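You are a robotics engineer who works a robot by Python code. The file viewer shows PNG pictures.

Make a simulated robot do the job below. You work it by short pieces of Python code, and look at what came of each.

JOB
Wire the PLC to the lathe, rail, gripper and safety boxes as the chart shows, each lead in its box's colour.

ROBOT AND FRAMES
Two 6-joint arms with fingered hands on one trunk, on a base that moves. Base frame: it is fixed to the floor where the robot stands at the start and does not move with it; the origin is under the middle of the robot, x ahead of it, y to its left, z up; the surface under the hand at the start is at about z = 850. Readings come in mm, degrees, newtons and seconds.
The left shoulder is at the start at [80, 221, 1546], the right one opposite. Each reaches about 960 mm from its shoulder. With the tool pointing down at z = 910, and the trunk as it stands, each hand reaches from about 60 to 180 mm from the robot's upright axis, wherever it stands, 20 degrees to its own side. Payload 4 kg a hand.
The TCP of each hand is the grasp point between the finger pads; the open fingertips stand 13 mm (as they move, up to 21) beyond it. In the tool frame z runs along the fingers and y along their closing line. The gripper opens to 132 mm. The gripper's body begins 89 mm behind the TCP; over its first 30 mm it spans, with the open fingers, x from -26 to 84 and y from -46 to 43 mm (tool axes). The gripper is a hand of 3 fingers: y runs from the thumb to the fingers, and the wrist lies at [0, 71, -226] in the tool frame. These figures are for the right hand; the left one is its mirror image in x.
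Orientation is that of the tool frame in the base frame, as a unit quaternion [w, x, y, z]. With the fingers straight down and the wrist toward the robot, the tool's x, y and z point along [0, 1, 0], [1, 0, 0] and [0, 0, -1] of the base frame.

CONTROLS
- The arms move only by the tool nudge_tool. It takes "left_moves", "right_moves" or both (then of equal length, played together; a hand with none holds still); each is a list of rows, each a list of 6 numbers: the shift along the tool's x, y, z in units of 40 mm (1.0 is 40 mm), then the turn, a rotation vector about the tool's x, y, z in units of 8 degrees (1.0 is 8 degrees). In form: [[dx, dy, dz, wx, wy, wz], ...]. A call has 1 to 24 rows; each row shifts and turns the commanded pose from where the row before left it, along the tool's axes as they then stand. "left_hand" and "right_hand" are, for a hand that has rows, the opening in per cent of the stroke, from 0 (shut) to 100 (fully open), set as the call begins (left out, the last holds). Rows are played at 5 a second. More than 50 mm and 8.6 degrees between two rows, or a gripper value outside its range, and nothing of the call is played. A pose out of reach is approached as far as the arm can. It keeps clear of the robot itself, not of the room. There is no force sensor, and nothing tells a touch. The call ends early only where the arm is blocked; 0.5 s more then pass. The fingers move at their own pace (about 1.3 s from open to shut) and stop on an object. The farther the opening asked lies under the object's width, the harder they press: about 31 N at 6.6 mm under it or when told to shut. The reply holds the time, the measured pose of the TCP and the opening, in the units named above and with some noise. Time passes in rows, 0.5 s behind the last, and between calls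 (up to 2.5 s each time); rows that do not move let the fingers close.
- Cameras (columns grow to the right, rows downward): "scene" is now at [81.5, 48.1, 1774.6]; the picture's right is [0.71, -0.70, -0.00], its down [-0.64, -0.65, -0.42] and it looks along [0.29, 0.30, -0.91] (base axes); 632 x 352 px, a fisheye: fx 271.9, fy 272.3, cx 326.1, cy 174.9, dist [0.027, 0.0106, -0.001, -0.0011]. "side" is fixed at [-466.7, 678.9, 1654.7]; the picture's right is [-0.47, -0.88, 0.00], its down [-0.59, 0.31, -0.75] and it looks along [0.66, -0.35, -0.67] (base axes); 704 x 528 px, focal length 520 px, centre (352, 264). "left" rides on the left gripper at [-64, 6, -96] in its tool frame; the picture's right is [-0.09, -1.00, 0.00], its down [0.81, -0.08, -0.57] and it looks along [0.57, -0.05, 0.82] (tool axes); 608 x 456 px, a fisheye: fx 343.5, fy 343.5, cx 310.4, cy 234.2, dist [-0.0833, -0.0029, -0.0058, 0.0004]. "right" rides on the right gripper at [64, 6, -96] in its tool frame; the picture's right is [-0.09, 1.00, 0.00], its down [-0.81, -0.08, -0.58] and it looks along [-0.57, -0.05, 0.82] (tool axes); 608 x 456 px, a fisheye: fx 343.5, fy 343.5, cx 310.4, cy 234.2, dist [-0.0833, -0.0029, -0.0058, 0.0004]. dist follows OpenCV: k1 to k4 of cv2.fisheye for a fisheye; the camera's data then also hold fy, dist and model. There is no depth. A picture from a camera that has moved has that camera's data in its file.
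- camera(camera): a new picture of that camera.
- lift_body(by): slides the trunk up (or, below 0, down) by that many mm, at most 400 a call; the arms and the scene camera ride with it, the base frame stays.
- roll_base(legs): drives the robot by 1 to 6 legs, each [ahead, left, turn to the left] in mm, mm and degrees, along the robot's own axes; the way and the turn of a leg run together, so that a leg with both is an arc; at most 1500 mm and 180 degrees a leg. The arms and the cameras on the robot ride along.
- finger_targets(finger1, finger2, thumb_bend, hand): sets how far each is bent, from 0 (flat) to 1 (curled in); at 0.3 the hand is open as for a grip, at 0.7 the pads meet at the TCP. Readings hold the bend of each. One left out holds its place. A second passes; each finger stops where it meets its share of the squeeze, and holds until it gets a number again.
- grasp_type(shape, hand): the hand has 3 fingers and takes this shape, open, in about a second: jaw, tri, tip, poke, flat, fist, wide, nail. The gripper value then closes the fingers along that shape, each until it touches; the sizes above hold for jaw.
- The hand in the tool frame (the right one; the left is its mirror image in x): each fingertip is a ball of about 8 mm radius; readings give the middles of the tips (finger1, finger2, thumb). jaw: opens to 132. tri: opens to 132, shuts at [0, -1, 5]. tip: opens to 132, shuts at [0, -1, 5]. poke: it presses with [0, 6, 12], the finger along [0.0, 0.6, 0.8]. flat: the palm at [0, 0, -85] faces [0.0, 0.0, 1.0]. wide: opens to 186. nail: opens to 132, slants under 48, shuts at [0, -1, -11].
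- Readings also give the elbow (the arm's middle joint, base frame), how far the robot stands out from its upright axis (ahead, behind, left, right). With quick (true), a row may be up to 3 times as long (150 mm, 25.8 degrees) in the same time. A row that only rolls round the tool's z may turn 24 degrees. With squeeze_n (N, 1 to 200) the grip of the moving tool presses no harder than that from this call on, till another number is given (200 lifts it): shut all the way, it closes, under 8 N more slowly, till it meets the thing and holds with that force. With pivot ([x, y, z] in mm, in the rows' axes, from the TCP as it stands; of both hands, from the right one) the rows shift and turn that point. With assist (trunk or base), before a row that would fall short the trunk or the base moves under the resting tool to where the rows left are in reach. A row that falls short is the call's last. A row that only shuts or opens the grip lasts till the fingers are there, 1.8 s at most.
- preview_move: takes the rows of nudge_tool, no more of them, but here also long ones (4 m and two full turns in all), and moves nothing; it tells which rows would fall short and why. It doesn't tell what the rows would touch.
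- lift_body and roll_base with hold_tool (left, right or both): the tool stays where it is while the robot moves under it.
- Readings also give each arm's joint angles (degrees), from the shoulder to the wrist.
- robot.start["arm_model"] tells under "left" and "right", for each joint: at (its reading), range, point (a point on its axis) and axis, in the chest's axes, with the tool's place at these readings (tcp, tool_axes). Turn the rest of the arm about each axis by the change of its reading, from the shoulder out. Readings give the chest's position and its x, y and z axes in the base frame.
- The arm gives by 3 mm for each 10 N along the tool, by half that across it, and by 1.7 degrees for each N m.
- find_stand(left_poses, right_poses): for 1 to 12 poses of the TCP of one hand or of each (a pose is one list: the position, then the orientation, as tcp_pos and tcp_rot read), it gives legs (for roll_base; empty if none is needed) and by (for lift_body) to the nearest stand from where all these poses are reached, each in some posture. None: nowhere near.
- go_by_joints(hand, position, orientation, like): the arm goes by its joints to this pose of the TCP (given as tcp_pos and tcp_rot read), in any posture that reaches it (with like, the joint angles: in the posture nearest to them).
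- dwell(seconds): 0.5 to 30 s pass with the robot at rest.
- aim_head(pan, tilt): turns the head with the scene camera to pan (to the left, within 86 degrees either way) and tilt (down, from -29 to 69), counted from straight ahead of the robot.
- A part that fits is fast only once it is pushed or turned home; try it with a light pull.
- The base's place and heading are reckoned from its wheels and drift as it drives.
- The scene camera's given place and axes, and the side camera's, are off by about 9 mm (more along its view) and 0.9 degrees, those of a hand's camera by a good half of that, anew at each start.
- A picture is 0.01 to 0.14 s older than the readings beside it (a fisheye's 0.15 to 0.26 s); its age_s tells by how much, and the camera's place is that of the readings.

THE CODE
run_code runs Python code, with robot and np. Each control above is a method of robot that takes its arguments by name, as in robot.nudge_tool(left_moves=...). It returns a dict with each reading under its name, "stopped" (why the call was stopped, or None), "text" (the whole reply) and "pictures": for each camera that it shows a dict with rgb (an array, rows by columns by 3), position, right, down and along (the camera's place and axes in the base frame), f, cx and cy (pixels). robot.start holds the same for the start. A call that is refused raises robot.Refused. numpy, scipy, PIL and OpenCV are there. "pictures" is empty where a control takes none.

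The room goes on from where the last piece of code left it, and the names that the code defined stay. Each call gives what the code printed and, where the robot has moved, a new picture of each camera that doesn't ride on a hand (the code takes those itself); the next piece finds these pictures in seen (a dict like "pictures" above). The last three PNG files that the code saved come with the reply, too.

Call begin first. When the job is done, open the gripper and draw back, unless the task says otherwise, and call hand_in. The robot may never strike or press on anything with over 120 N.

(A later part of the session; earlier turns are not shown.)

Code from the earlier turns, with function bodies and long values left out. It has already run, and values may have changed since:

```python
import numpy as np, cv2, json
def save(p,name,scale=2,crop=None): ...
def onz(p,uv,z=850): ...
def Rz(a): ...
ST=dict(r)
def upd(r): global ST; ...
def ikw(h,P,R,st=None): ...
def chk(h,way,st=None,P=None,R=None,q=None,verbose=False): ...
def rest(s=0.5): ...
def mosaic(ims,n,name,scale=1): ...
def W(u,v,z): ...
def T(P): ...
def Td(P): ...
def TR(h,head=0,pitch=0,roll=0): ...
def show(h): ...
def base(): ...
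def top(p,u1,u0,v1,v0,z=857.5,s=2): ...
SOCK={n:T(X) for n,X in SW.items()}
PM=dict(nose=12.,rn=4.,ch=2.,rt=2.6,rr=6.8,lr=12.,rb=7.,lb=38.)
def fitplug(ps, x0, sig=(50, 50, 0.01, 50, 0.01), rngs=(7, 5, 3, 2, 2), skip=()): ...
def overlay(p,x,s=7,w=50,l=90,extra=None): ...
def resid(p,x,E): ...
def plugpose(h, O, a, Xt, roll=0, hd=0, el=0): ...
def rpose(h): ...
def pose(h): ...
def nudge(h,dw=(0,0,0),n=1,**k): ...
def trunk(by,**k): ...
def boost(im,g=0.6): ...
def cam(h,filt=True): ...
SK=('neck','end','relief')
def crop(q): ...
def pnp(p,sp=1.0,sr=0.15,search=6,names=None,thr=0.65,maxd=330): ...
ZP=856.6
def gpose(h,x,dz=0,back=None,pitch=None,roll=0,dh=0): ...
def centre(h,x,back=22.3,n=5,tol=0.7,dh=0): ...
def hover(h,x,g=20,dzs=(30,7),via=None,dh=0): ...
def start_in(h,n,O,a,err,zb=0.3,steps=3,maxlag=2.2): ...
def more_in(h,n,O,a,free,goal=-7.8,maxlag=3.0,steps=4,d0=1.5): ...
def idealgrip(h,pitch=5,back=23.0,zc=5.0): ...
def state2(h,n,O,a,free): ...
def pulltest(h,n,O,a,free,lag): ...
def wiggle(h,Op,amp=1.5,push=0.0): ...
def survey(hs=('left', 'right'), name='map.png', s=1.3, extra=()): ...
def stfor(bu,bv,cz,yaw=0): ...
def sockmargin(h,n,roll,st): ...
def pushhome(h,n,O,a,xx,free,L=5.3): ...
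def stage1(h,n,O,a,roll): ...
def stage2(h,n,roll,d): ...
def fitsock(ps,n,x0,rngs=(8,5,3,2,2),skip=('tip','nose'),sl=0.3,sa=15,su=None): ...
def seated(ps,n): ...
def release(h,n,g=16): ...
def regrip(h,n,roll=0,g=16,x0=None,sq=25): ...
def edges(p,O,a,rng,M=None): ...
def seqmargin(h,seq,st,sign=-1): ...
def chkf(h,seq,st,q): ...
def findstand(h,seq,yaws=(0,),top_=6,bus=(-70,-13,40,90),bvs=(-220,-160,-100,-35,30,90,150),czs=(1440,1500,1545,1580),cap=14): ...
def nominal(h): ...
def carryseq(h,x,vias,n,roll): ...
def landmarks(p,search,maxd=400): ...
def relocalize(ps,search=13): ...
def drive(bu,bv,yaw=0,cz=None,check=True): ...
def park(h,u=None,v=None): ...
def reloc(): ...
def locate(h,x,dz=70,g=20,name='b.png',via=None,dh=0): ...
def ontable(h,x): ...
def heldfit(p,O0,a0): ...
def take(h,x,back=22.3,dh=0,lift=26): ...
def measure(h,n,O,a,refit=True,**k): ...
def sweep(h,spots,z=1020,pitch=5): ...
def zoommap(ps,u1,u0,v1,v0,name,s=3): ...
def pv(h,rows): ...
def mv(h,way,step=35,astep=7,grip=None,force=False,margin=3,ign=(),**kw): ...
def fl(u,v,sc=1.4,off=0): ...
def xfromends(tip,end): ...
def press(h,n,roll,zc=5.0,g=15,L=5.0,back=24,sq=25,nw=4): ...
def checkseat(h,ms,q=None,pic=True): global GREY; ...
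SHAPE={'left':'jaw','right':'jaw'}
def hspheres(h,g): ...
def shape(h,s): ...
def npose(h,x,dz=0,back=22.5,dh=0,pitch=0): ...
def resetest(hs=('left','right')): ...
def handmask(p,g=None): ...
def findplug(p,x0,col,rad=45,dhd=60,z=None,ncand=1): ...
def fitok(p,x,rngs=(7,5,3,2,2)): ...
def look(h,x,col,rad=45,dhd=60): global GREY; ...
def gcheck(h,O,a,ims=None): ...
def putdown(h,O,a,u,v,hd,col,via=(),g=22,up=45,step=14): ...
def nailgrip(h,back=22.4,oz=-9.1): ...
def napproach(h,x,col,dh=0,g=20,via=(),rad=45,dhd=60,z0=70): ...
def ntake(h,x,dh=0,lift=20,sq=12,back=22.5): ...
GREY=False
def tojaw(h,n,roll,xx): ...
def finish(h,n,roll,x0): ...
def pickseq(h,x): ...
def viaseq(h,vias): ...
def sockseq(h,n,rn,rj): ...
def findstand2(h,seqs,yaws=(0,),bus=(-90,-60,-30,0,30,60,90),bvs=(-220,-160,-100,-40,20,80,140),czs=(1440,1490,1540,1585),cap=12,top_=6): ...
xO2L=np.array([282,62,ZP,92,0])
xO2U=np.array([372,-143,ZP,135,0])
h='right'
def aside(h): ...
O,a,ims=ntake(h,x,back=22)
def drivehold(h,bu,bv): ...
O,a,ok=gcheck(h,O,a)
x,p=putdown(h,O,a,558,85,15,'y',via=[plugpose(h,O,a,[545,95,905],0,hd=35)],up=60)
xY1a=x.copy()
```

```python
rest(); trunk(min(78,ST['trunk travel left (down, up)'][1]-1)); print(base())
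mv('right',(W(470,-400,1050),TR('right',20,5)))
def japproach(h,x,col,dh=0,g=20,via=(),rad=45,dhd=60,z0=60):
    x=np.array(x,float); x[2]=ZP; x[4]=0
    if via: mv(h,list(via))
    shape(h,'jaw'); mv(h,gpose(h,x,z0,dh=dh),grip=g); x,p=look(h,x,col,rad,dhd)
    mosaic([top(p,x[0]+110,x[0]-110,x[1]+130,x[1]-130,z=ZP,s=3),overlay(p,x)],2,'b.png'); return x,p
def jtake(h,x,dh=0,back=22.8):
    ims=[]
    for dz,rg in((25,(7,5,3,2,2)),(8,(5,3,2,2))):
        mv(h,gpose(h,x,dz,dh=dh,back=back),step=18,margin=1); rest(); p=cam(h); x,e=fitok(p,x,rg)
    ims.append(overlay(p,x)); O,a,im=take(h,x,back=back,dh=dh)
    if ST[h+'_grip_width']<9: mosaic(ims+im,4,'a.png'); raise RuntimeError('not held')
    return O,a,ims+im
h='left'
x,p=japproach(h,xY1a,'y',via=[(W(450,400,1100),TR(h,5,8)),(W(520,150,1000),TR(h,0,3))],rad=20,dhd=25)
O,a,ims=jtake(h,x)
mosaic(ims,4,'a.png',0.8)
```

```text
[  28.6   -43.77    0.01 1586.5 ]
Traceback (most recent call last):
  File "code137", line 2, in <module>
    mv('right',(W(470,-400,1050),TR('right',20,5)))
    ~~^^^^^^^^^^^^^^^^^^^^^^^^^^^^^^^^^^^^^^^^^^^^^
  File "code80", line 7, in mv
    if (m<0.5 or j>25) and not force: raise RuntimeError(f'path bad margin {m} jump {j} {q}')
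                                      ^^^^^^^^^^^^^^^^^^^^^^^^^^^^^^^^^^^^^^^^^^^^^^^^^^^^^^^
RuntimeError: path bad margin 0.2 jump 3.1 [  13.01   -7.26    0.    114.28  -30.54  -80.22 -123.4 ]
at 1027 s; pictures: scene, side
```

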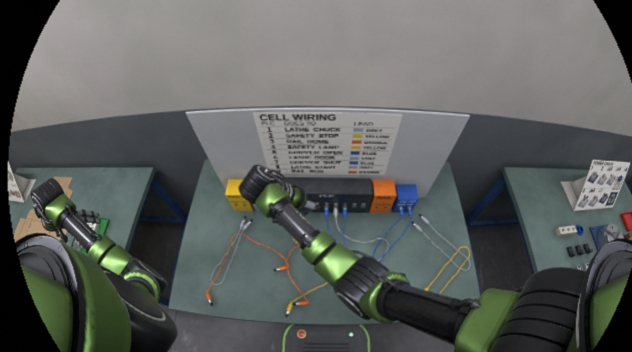

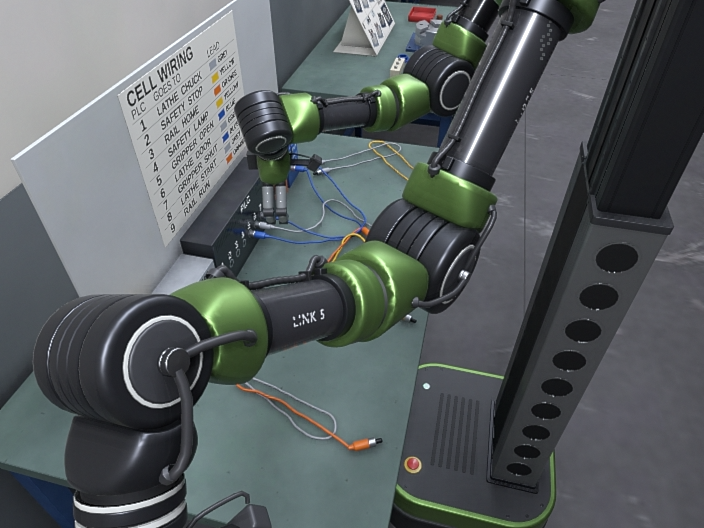

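```python
def comfy(h,u,v,z,pitch=6,rel=40):
    b=base(); s=1 if h=='left' else -1; sh=np.array([b[0],b[1]])+Rz(np.radians(b[2]))[:2,:2]@np.array([75,s*221])
    return (W(u,v,z),TR(h,np.degrees(np.arctan2(v-sh[1],u-sh[0]))-s*rel,pitch))
def goto(h,tg,grip=None,zmin=950,step=35,astep=7):
    P,R=pose(h); t0=T(P); t1=T(tg[0]); z0=max(t0[2],zmin); z1=max(t1[2],zmin); u0=min(t0[0],540); u1=min(t1[0],540)
    up=[(W(min(t0[0],t0[0]-0 if t0[0]<570 else t0[0]-25),t0[1],z0),R)] if t0[2]<zmin-5 else []
    dn=[(W(t1[0],t1[1],z1),tg[1])] if t1[2]<zmin-25 else []
    cands=[up+dn+[tg]]
    for rel in(40,60,20):
        for zz in(0,40):
            c0=comfy(h,u0,t0[1],z0+zz,rel=rel); c1=comfy(h,u1,t1[1],z1+zz,rel=rel); cm=comfy(h,max((u0+u1)/2,400),(t0[1]+t1[1])/2,(z0+z1)/2+zz,rel=rel)
            cands+=[up+[cm]+dn+[tg],up+[c0]+dn+[tg],up+[c1]+dn+[tg],up+[c0,cm,c1]+dn+[tg]]
    g=max(ST[h+'_grip_width'],(grip or 0)*1.32); sc=[]
    for i,w in enumerate(cands):
        m,j,q=chk(h,w)
        if m<0.5 or j>25: continue
        sc.append((min(m,8)-0.3*len(w)-0.01*i,i))
        if m>8 and i==0: break
    sc.sort(reverse=True); last=None
    for _,i in sc[:8]:
        try: return mv(h,cands[i],grip=grip,step=step,astep=astep)
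        except RuntimeError as e:
            last=e
            if 'stopped' in str(e): raise
    raise RuntimeError(f'no way: {last} end margin {[round(float(z[0]),1) for z in ikw(h,*tg)]}')
def japproach(h,x,col,dh=0,g=20,rad=45,dhd=60,z0=60):
    x=np.array(x,float); x[2]=ZP; x[4]=0
    if T(pose(h)[0])[2]<935 and SHAPE[h]!='jaw': nudge(h,(0,0,940-T(pose(h)[0])[2]),n=3)
    shape(h,'jaw'); goto(h,gpose(h,x,z0,dh=dh),grip=g); x,p=look(h,x,col,rad,dhd)
    mosaic([top(p,x[0]+110,x[0]-110,x[1]+130,x[1]-130,z=ZP,s=3),overlay(p,x)],2,'b.png'); return x,p
def napproach(h,x,col,dh=0,g=20,rad=45,dhd=60,z0=70):
    x=np.array(x,float); x[2]=ZP; x[4]=0
    shape(h,'nail'); goto(h,npose(h,x,z0,dh=dh),grip=g,zmin=935); x,p=look(h,x,col,rad,dhd)
    mosaic([top(p,x[0]+110,x[0]-110,x[1]+130,x[1]-130,z=ZP,s=3),overlay(p,x)],2,'b.png'); return x,p
def jtake(h,x,dh=0,back=22.8):
    ims=[]
    for dz,rg in((25,(7,5,3,2,2)),(8,(5,3,2,2))):
        mv(h,gpose(h,x,dz,dh=dh,back=back),step=18,margin=1); rest(); p=cam(h); x,e=fitok(p,x,rg)
    ims.append(overlay(p,x)); O,a,im=take(h,x,back=back,dh=dh)
    if ST[h+'_grip_width']<9: mosaic(ims+im,4,'a.png'); raise RuntimeError('not held')
    return O,a,ims+im
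goto('right',comfy('right',450,-430,1050))
h='left'
x,p=japproach(h,xY1a,'y',rad=20,dhd=25)
O,a,ims=jtake(h,x)
mosaic(ims,4,'a.png',0.8)
```

```text
look [560.41  88.2  856.6    3.31  -0.  ] score 1.63 e 0.55
Traceback (most recent call last):
  File "code138", line 45, in <module>
    O,a,ims=jtake(h,x)
            ~~~~~^^^^^
  File "code138", line 38, in jtake
    mv(h,gpose(h,x,dz,dh=dh,back=back),step=18,margin=1); rest(); p=cam(h); x,e=fitok(p,x,rg)
                                                                                ~~~~~^^^^^^^^
  File "code109", line 27, in fitok
    if e<0.02 or e>0.75 or frac<0.6: raise RuntimeError(f'bad fit {y} e {e} frac {frac}')
                                     ^^^^^^^^^^^^^^^^^^^^^^^^^^^^^^^^^^^^^^^^^^^^^^^^^^^^
RuntimeError: bad fit [561.03  87.78 856.6    4.56   0.  ] e 0.9439160640207714 frac 0.9807692307692307
at 1042 s; pictures: scene, side, b.png
```

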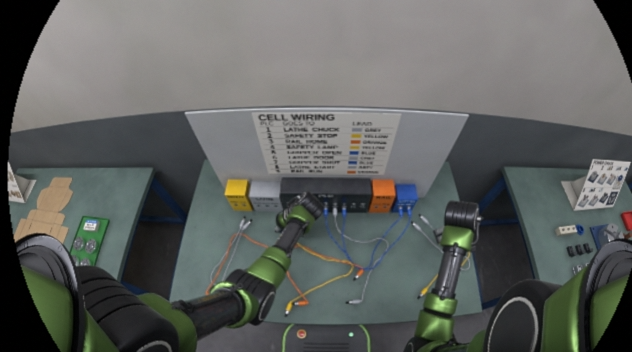

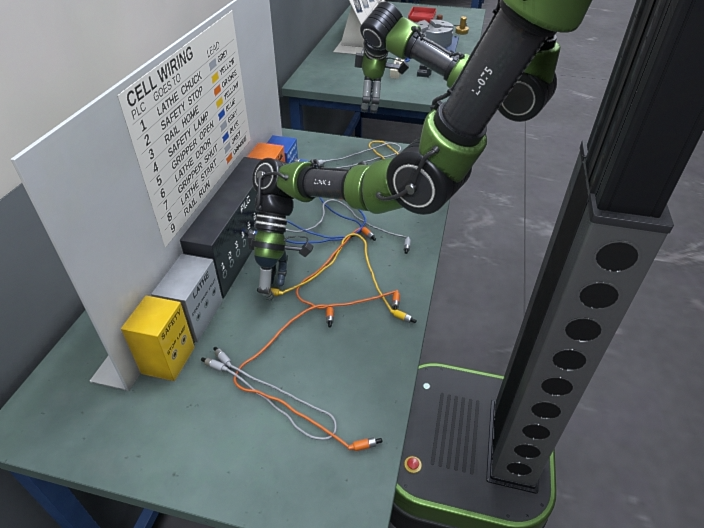

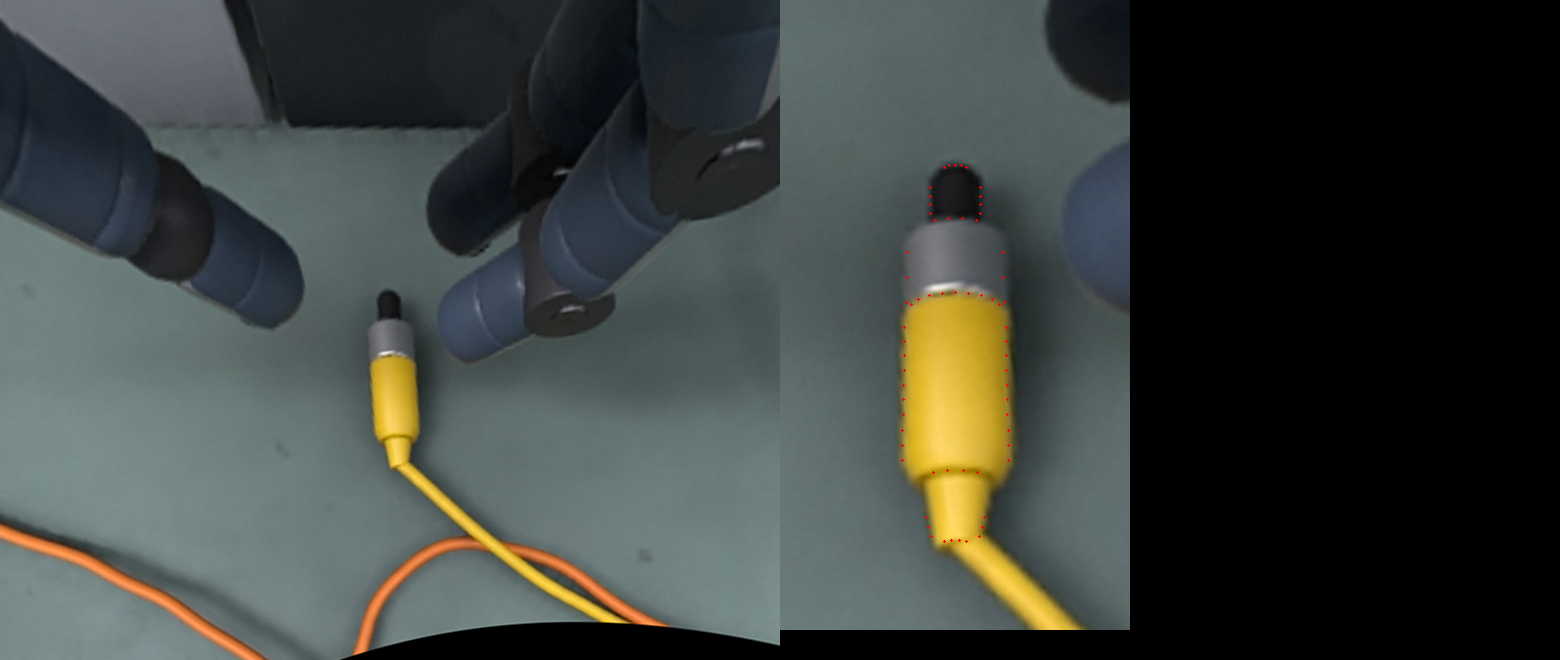

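```python
p=cam(h); x,e,E=fitplug([p],[561.03,87.78,856.6,4.56,0],rngs=(5,3,2,2),skip=SK); print(x,e,resid(p,x,E[0]))
x2,e2,E2=fitplug([p],x,sig=(50,50,1,50,3),rngs=(3,2,2),skip=SK); print(x2,e2,resid(p,x2,E2[0]))
mosaic([overlay(p,x,s=9),overlay(p,x2,s=9)],2,'a.png',1)
```

```text
[561.01  87.78 856.6    4.56   0.  ] 0.9389324442680098 {'body': 1.23, 'end': 0.86, 'front': -0.18, 'joint': -0.42, 'neck': 1.08, 'nose': -0.0, 'relief': 0.66, 'ring': 0.81, 'tip': 0.21}
[555.33  86.9  862.95   3.9   -1.52] 0.4698416326900843 {'body': -0.07, 'end': -1.0, 'front': -0.27, 'joint': 0.24, 'neck': -1.8, 'nose': -0.46, 'relief': -0.43, 'ring': -0.06, 'tip': 0.12}
at 1042 s; pictures: a.png
```

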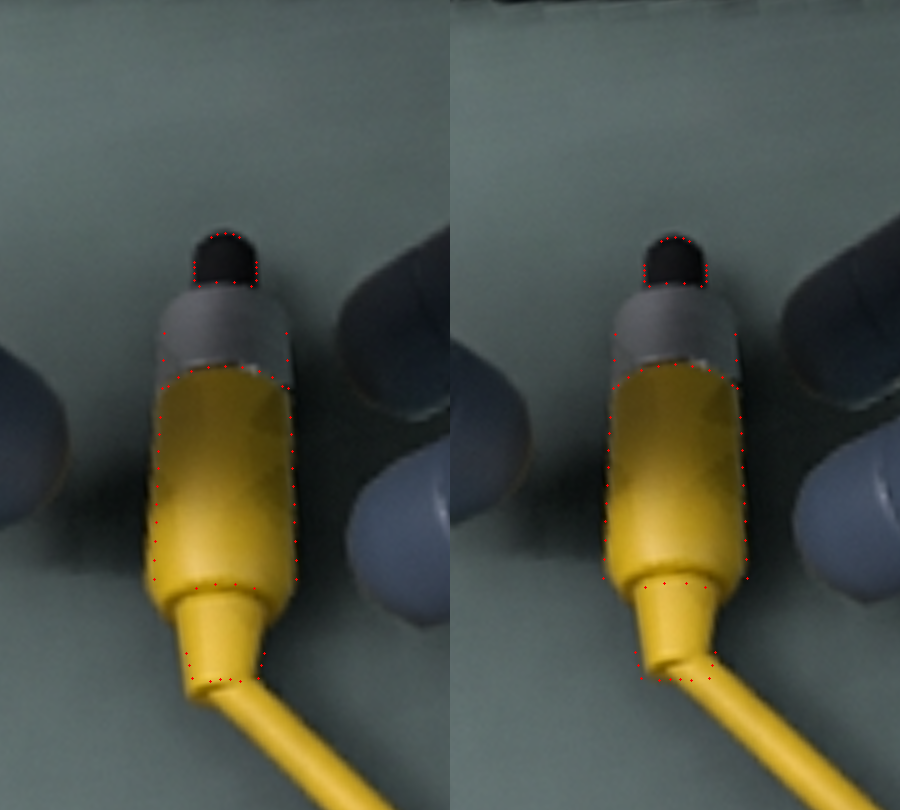

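```python
PM0=dict(PM)
def setcol(col):
    global GREY
    GREY=(col=='g'); PM.update(PM0)
    if col=='y': PM.update(rb=7.58,rr=7.25,r2=5.2,r3=3.1)
    if col=='o': PM.update(rb=7.4,rr=7.15,r2=5.1,r3=3.0)
def look(h,x,col,rad=45,dhd=60):
    setcol(col); rest(); p=cam(h); y,s_=findplug(p,x,col,rad,dhd); y,e=fitok(p,y); print('look',y,'score %.2f e %.2f'%(s_,e)); return y,p
COL={'1':'g','2':'y','3':'o','4':'y','5':'b','6':'g','7':'b','8':'g','9':'o','STOP':'y','LAMP':'y','DOOR':'g','CHUCK':'g','START':'g','HOME':'o','RUN':'o','OPEN':'b','SHUT':'b'}
def checkseat(h,ms,q=None):
    if q is None: rest(); q,o,inf=pnp(cam(h),sp=2)
    out={}
    for m in ms: setcol(COL[m]); xx,e=seated([q],m); out[m]=(round(float(xx[0]-SOCK[m][0]),2),round(e,2))
    print('seat',out); vs=[SOCK[m][1] for m in ms]
    return boost(top(q,650,565,max(vs)+20,min(vs)-20,z=905,s=5))
setcol('y'); x,e=fitok(p,x,(5,3,2,2)); print(x,e)
O,a,ims=take(h,x,back=22.8)
mosaic(ims,4,'a.png',0.9)
```

```text
[560.67  87.84 856.6    3.85   0.  ] 0.406707489226074
 O [20.9  -1.02  8.8 ] a [ 1.   -0.    0.05] e 0.38 cmd [537.52  85.79 863.1 ] read [538.1   86.33 864.3 ]
 O [21.02 -1.13  8.88] a [ 1.   -0.    0.06] e 0.39 cmd [535.81  86.29 863.1 ] read [537.53  86.22 864.6 ]
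 O [23.43  0.44  9.01] a [ 1.   -0.    0.06] e 0.41 cmd [534.2   86.87 863.1 ] read [535.48  86.41 864.6 ]
{'body': 0.15, 'end': -0.18, 'front': 0.26, 'joint': -0.54, 'neck': -0.36, 'nose': -0.18, 'relief': -0.06, 'ring': 0.19, 'tip': 0.96}
held [23.12 -3.08  8.98] [ 1.   -0.08  0.05] 0.58 11.9
lifted [23.07 -2.97  8.98] [ 1.   -0.08  0.05] 0.57 11.8
at 1050 s; pictures: scene, side, a.png
```

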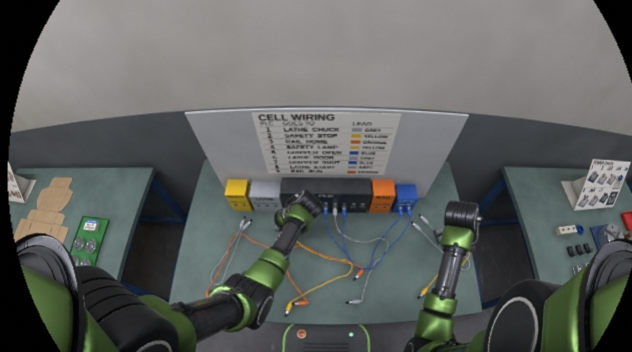

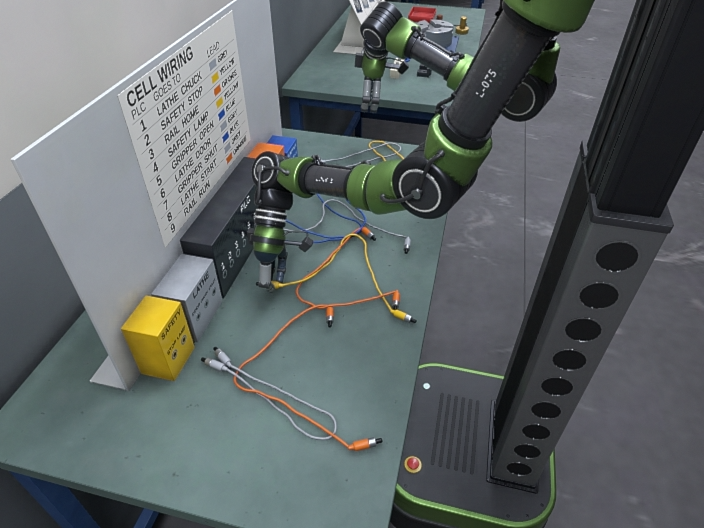

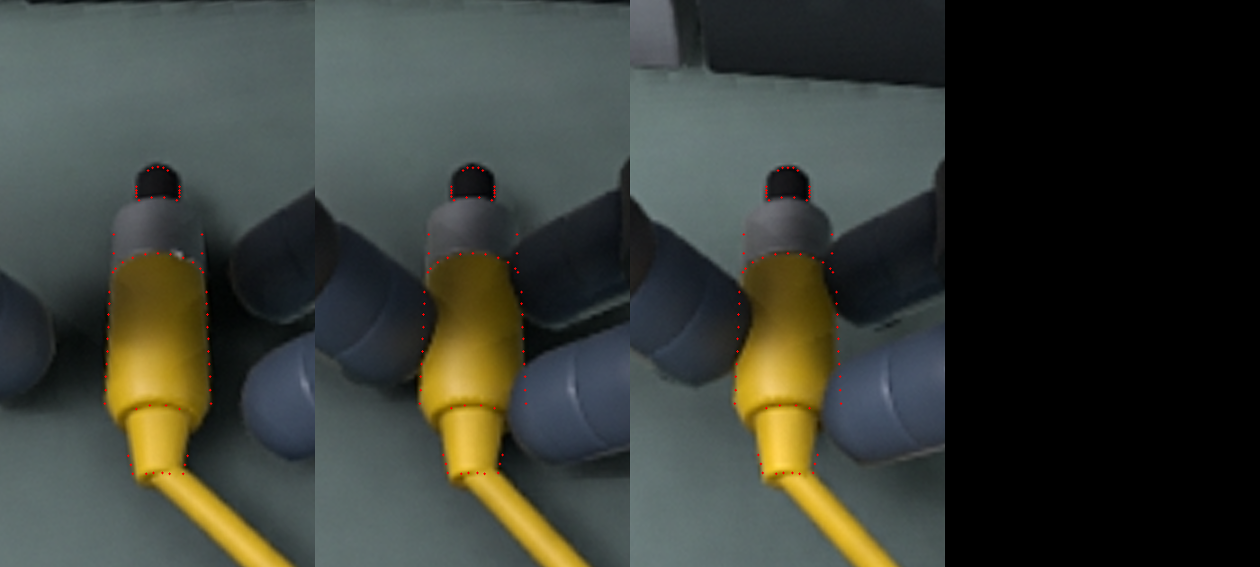

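```python
n='4'; roll=-19
mv(h,[plugpose(h,O,a,[555,60,905],-8),plugpose(h,O,a,SOCK[n]+[-70,0,8],roll)],step=12,astep=4)
ims0=[]; O,a,ok=gcheck(h,O,a,ims0)
if ok:
    q,x,err,O,a,d,ims=stage1(h,n,O,a,roll)
    mosaic(ims+ims0,5,'a.png',1.3)
```

```text
grip [22.96 -3.04  8.95] [ 1.   -0.07  0.06] e 0.56 w 12.0 at [563.87  -4.43 907.77  -0.53   0.17]
4 err [-42.19  -0.79  -0.83   1.17   0.13] O [23.1  -3.37  8.84] a [-0.09  0.05] e 0.55 ['START', '3', '4', '9', 'HOME', 'tSTART', 't3', 't4', 't5', 't8', 't9'] (array([-0.89, -1.63, -0.52]), 0.17, array([0.09, 0.1 , 0.18])) w 12.0
4 err [-25.82  -0.29   0.62   0.19  -0.38] O [23.07 -3.31  8.86] a [-0.09  0.05] e 0.65 ['START', '1', '3', '4', '9', 'HOME', 't1', 't3', 't4', 't5', 't8', 't9'] (array([-0.4 , -1.47, -0.38]), 0.16, array([0.07, 0.09, 0.15])) w 12.0
4 err [-17.37   0.48  -0.25   0.12  -0.41] O [23.07 -3.29  8.87] a [-0.09  0.05] e 0.53 ['1', '3', '8', '9', 'HOME', 't1', 't3', 't4', 't8', 't9'] (array([-1.14, -1.03, -0.29]), 0.13, array([0.07, 0.11, 0.14])) w 12.0
4 err [-14.37  -0.58   0.04   0.15  -0.43] O [23.05 -3.26  8.88] a [-0.09  0.05] e 0.65 ['1', '8', '9', 'HOME', 't1', 't3', 't4', 't8', 't9'] (array([-1.04, -1.43, -0.94]), 0.12, array([0.08, 0.11, 0.13])) w 12.0
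4 err [-12.04   0.01   1.12   0.11  -0.36] O [23.09 -3.28  8.87] a [-0.09  0.05] e 0.68 ['1', '8', '9', 'HOME', 't1', 't3', 't4', 't8', 't9'] (array([-1.33, -1.21, -0.71]), 0.11, array([0.07, 0.11, 0.13])) w 12.0
    lag [0.28 0.56 1.08 0.01 0.07] progress 2.33
4 err [-11.21   0.24   0.76   0.33  -0.38] O [22.18 -3.52  8.72] a [-0.09  0.05] e 0.66 ['1', '8', '9', 'HOME', 't1', 't3', 't4', 't8', 't9'] (array([-0.81, -1.89, -0.01]), 0.12, array([0.07, 0.11, 0.12])) w 11.9
    lag [ 0.    0.45  0.72 -0.02  0.06] progress 0.83
4 err [-9.93  0.32  0.91  0.41 -0.38] O [22.03 -3.57  8.69] a [-0.09  0.05] e 0.71 ['1', '8', '9', 'HOME', 't1', 't3', 't4', 't8', 't9'] (array([-1.52, -1.51, -0.14]), 0.13, array([0.07, 0.11, 0.12])) w 11.9
    lag [-0.56  0.48  0.87 -0.05  0.05] progress 1.28
4 err [-9.51  0.27  0.92 -0.18 -0.48] O [21.95 -3.26  8.8 ] a [-0.09  0.05] e 0.66 ['1', '8', '9', 'HOME', 't1', 't3', 't4', 't8', 't9'] (array([-1.69, -1.4 , -0.17]), 0.11, array([0.07, 0.11, 0.12])) w 11.9
    lag [-1.54  0.74  0.88 -0.07 -0.05]
4 err [-7.08 -0.81  0.71 -1.32 -0.27] O [22.38 -2.4   9.12] a [-0.07  0.06] e 0.95 ['1', '8', '9', 'HOME', 't1', 't3', 't4', 't7', 't8', 't9'] (array([-1.51, -1.49, -0.15]), 0.15, array([0.07, 0.1 , 0.11])) w 11.9
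    lag [-0.98  0.61  0.68 -0.14  0.17]
at 1064 s; pictures: scene, side, a.png
```

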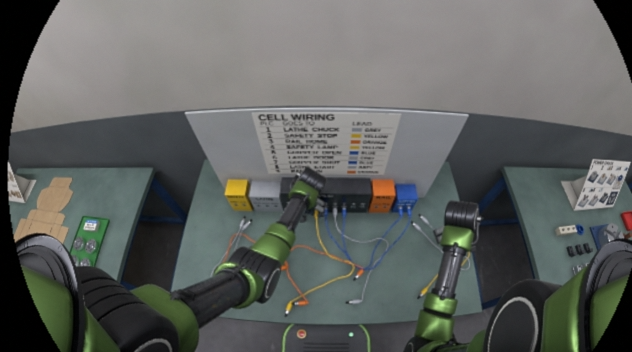

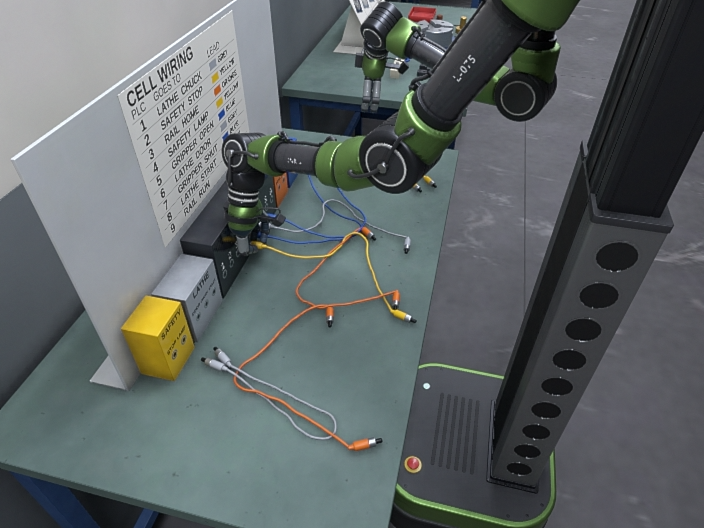

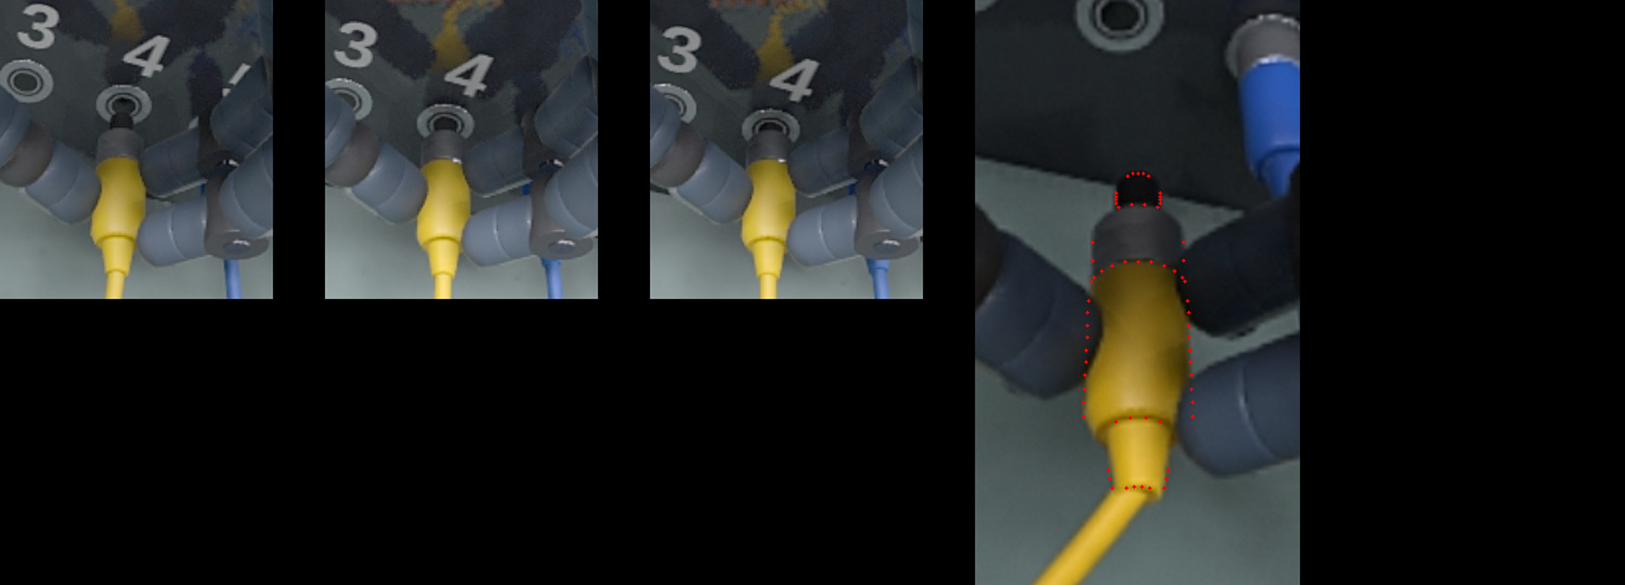

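```python
nudge(h,(min(0,d[0]+0.3),0,0),contact=True)
q,xx,O,a,free,ims=finish(h,n,roll,None)
mosaic(ims,6,'a.png',0.9)
sp=cam('side'); print(T(onz(sp,np.array([413,319.]),856)),T(onz(sp,np.array([378,440.]),856)))
```

```text
free plug [-6.77 -0.25 -0.18  1.74  1.79] 0.26
before closing [-6.73 -0.28 -0.23  1.86  2.07] 0.2 (array([23.51, -0.53,  6.89]), array([ 1.  , -0.03,  0.07]))
closed [-6.72  0.02 -0.3   0.01  2.39] 0.22 [23.94 -0.72  6.9 ] [1.   0.   0.07] 11.4
  plug [-6.02  0.1  -0.82  0.22  0.5 ] e 0.43 slip -0.43 lag [-3.29  0.02 -0.78] w 11.4 12
  plug [-4.44  0.81 -0.69  0.21  0.39] e 0.41 slip -0.75 lag [-4.38  0.39 -0.61] w 11.7 12
  plug [-1.11  0.41 -0.11 -0.25  0.36] e 0.43 slip -0.74 lag [-2.98  0.04 -0.02] w 11.1 11
  plug [-0.44  0.42 -0.35 -0.38 -0.02] e 0.36 slip -0.93 lag [-4.42  0.06 -0.1 ] w 11.2 11
  plug [-0.43  0.34 -0.43 -0.39 -0.02] e 0.39 slip -1.05 lag [-5.16 -0.01 -0.17] w 11.5 10
  plug [-0.47  0.28 -0.03 -0.37  0.44] e 0.42 slip -0.49 lag [ 0.55 -0.05  0.15] w 11.4 11
  plug [-0.41  0.31 -0.32 -0.52  0.15] e 0.41 slip -1.02 lag [-4.17 -0.06 -0.01] w 11.5 11
SEATED 4 [-0.59  0.24 -0.02 -0.25  0.07] 0.29
[248.59  70.74 856.  ] [263.38 354.19 856.  ]
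at 1096 s; pictures: scene, side, a.png
```

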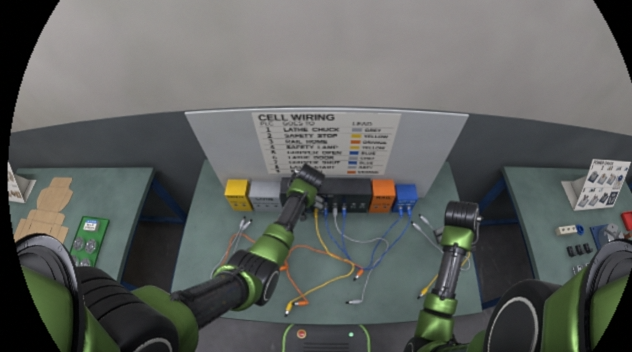

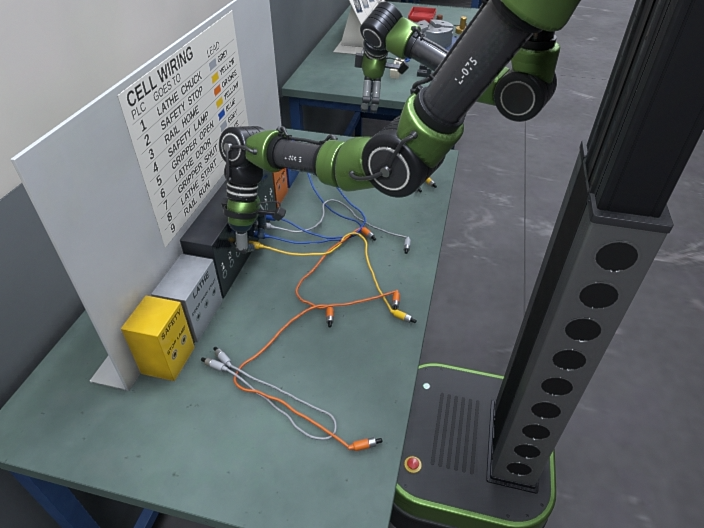

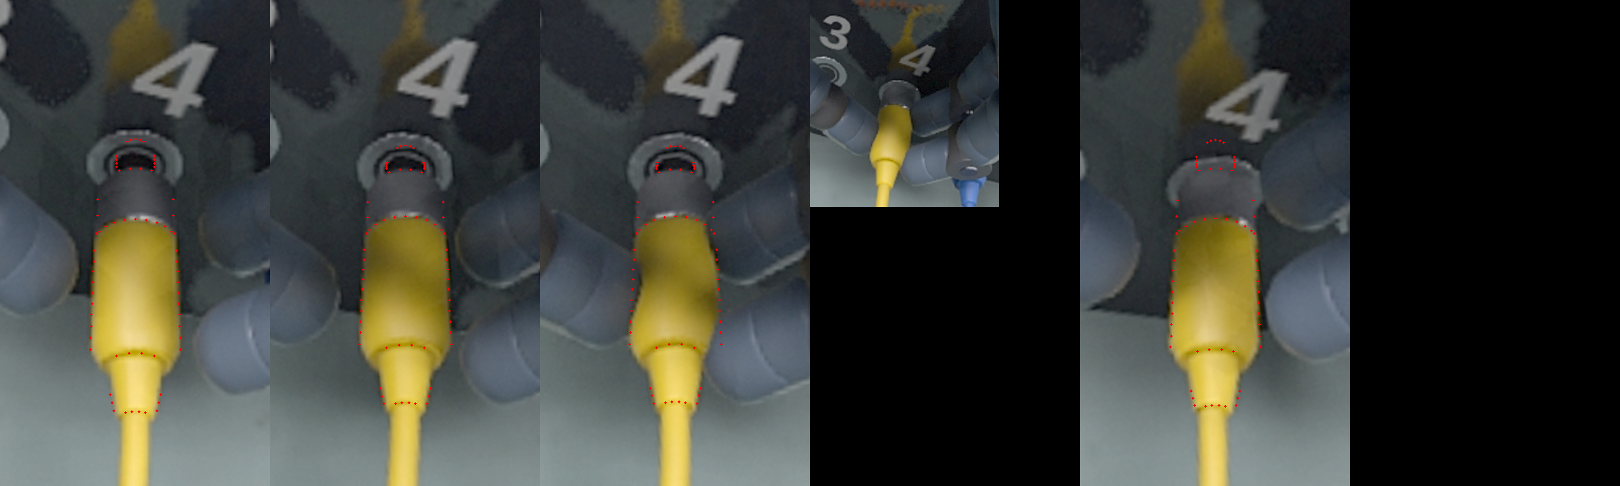

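```python
def backoff(h,ms,v=None):
    nudge(h,(-8,0,16),n=2); v=np.mean([SOCK[m][1] for m in ms]) if v is None else v; s=1 if h=='left' else -1
    for hd,pi in((-5*s,3),(-15*s,5),(-25*s,8)):
        try: mv(h,(W(588,v,955),TR(h,hd,pi)),step=20,grip=100); break
        except RuntimeError as e: print(e)
    im=checkseat(h,ms); nudge(h,(-45,0,45),n=3); return im
im=backoff('left','456')
ps=sweep('left',[(470,-120),(390,-90),(350,0),(460,60),(360,110),(480,250)])
zoommap(ps,650,200,420,-300,'a.png',s=2.3); save(im,'b.png',1)
```

```text
seat {'4': (-0.76, 0.24), '5': (-0.25, 0.31), '6': (-0.42, 0.33)}
at 1115 s; pictures: scene, side, a.png, b.png
```

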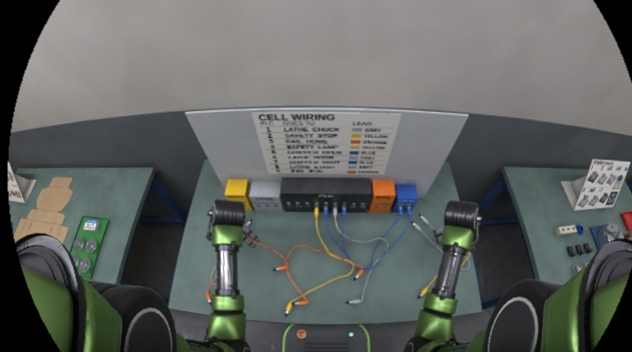

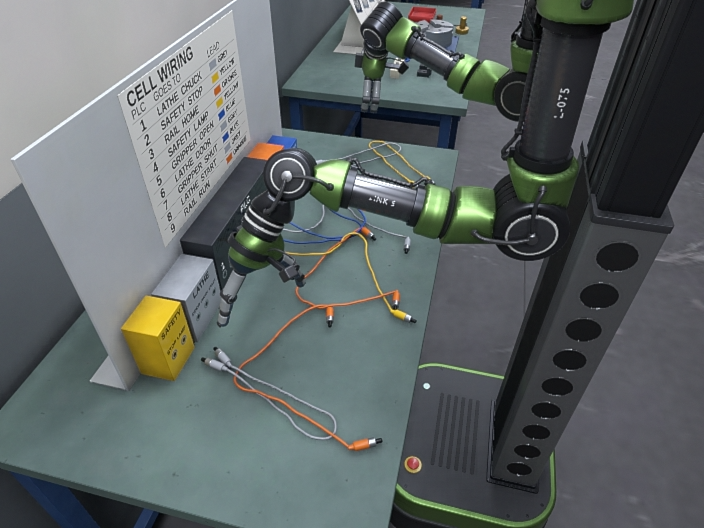

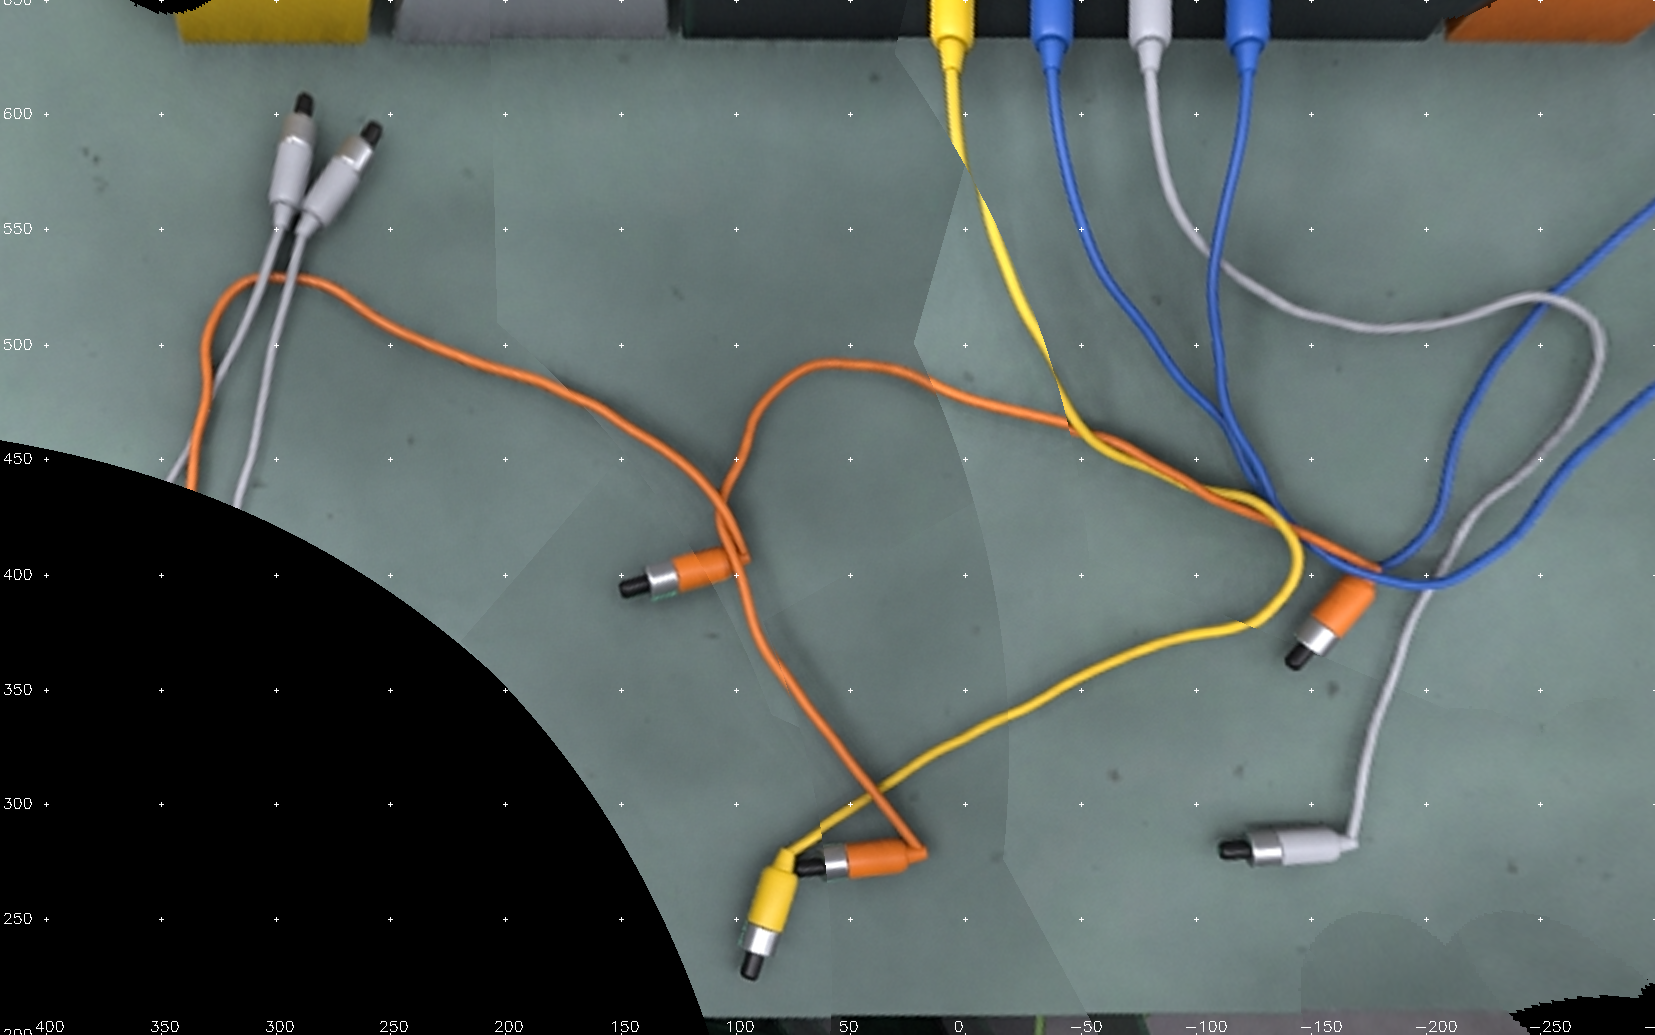

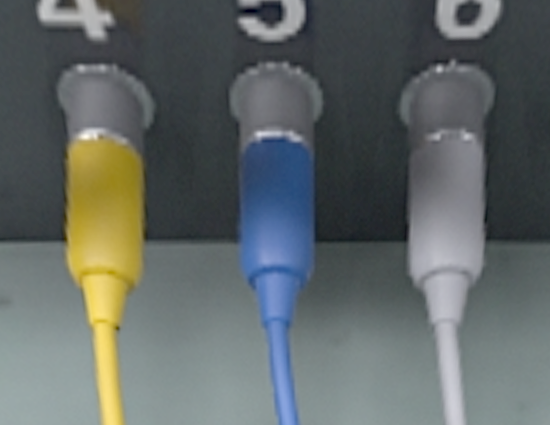

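```python
def thumbpose(h,u,v,z,hd,g=59,roll=None,pitch=0):
    roll=(8 if h=='right' else -8) if roll is None else roll; R=TR(h,hd,pitch,roll); return (W(u,v,z)-R@np.array([0,-g/2-8.5,3.8]),R)
def tsweep(h,pts,z=862.5,g=45,up=45,roll=None):
    gm=g*1.32; u,v,hd=pts[0]
    mv(h,thumbpose(h,u,v,z+25,hd,gm,roll),grip=g,step=20); mv(h,thumbpose(h,u,v,z,hd,gm,roll),step=6,contact=True); rest(); d=Td(rpose(h)[0]-pose(h)[0]); print('landed',d)
    if d[2]>3.5: nudge(h,(0,0,up),n=3,contact=True); raise RuntimeError('landed on something')
    mv(h,[thumbpose(h,u,v,z,hd,gm,roll) for u,v,hd in pts[1:]],step=4,astep=2,contact=True); nudge(h,(0,0,up),n=4,contact=True); rest(); resetest([h])
aside('left'); h='right'
x,p=japproach(h,[273,61,ZP,97,0],'o',rad=15,dhd=20,z0=55)
print(x)
```

```text
look [273.08  61.86 856.6   96.19  -0.  ] score 1.58 e 0.42
[273.08  61.86 856.6   96.19  -0.  ]
at 1124 s; pictures: scene, side, b.png
```

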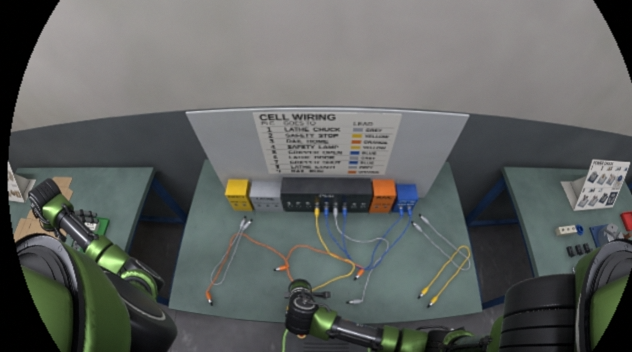

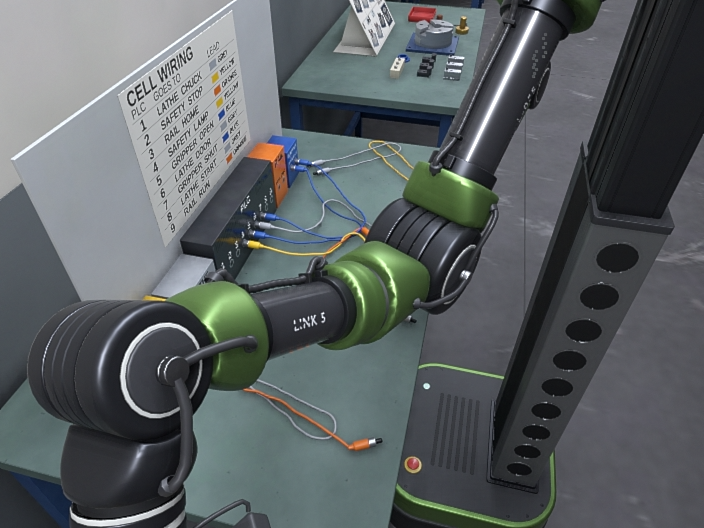

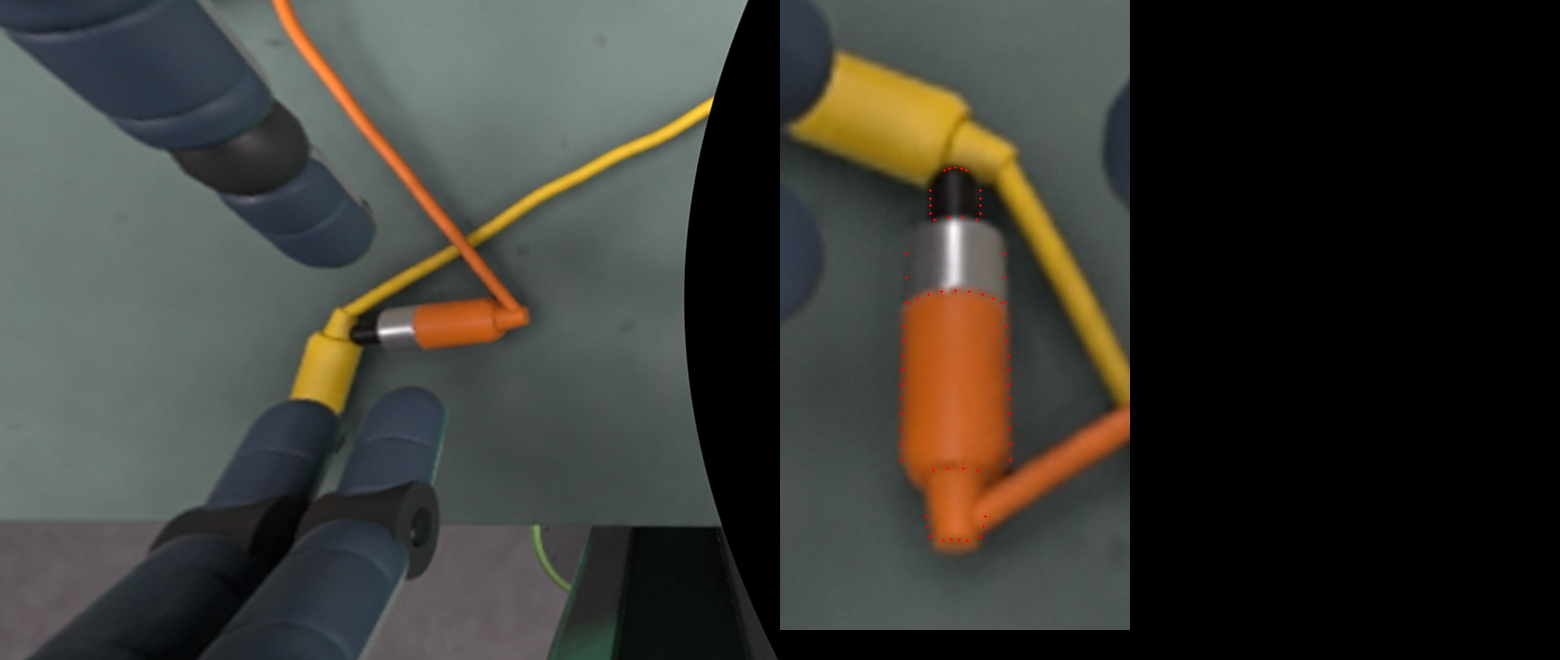

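```python
tsweep(h,[(290.5,48,97),(278,44,100),(265,36,105)],z=863.5)
x=np.array([255,52,ZP,122,0.]); mv(h,gpose(h,x,55),grip=20); x,p=look(h,x,'o',35,45)
mosaic([top(p,x[0]+110,x[0]-70,x[1]+110,x[1]-130,z=ZP,s=3),overlay(p,x)],2,'b.png')
```

```text
Traceback (most recent call last):
  File "code145", line 1, in <module>
    tsweep(h,[(290.5,48,97),(278,44,100),(265,36,105)],z=863.5)
    ~~~~~~^^^^^^^^^^^^^^^^^^^^^^^^^^^^^^^^^^^^^^^^^^^^^^^^^^^^^
  File "code144", line 5, in tsweep
    mv(h,thumbpose(h,u,v,z+25,hd,gm,roll),grip=g,step=20); mv(h,thumbpose(h,u,v,z,hd,gm,roll),step=6,contact=True); rest(); d=Td(rpose(h)[0]-pose(h)[0]); print('landed',d)
                                                           ~~^^^^^^^^^^^^^^^^^^^^^^^^^^^^^^^^^^^^^^^^^^^^^^^^^^^^^
  File "code80", line 9, in mv
    if min(c['box'],c['plug'])<margin or c['board']<8 or c['table']<-2 or hg<25: raise RuntimeError(f'clearance {c} hands {hg}')
                                                                                 ^^^^^^^^^^^^^^^^^^^^^^^^^^^^^^^^^^^^^^^^^^^^^^^
RuntimeError: clearance {'box': 319.3, 'board': 389.1, 'table': -6.7, 'plug': 277.6} hands 598.4414865962818
at 1125 s; pictures: scene, side
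```

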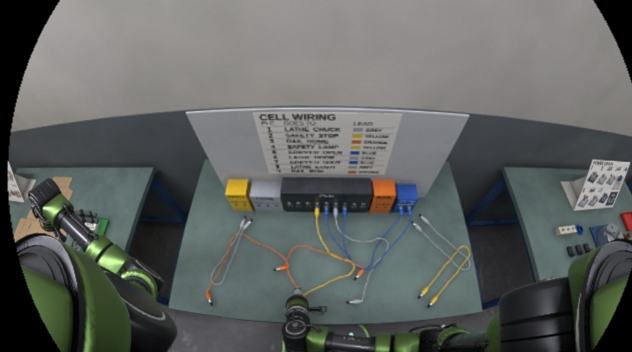

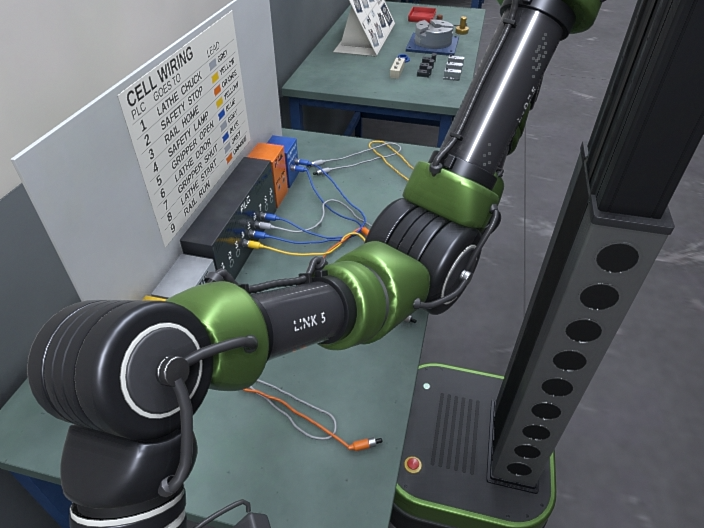

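```python
def thumbpose(h,u,v,z,hd,g=59,roll=None,pitch=0):
    roll=-8 if roll is None else roll; R=TR(h,hd,pitch,roll); return (W(u,v,z)-R@np.array([0,-g/2-8.5,3.8]),R)
tsweep(h,[(290.5,48,97),(278,44,100),(265,36,105)],z=863.5)
x=np.array([255,52,ZP,122,0.]); mv(h,gpose(h,x,55),grip=20); x,p=look(h,x,'o',35,45)
mosaic([top(p,x[0]+110,x[0]-70,x[1]+110,x[1]-130,z=ZP,s=3),overlay(p,x)],2,'b.png')
```

```text
landed [-0.28  0.31  0.42]
Traceback (most recent call last):
  File "code146", line 4, in <module>
    x=np.array([255,52,ZP,122,0.]); mv(h,gpose(h,x,55),grip=20); x,p=look(h,x,'o',35,45)
                                                                     ~~~~^^^^^^^^^^^^^^^
  File "code140", line 8, in look
    setcol(col); rest(); p=cam(h); y,s_=findplug(p,x,col,rad,dhd); y,e=fitok(p,y); print('look',y,'score %.2f e %.2f'%(s_,e)); return y,p
                                        ~~~~~~~~^^^^^^^^^^^^^^^^^
  File "code109", line 22, in findplug
    if s_<1.0: raise RuntimeError(f'plug not found {out[0]}')
               ^^^^^^^^^^^^^^^^^^^^^^^^^^^^^^^^^^^^^^^^^^^^^^
RuntimeError: plug not found (0.9455912472463578, np.float64(236.0), np.float64(37.0), np.float64(147.0))
at 1134 s; pictures: scene, side
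```

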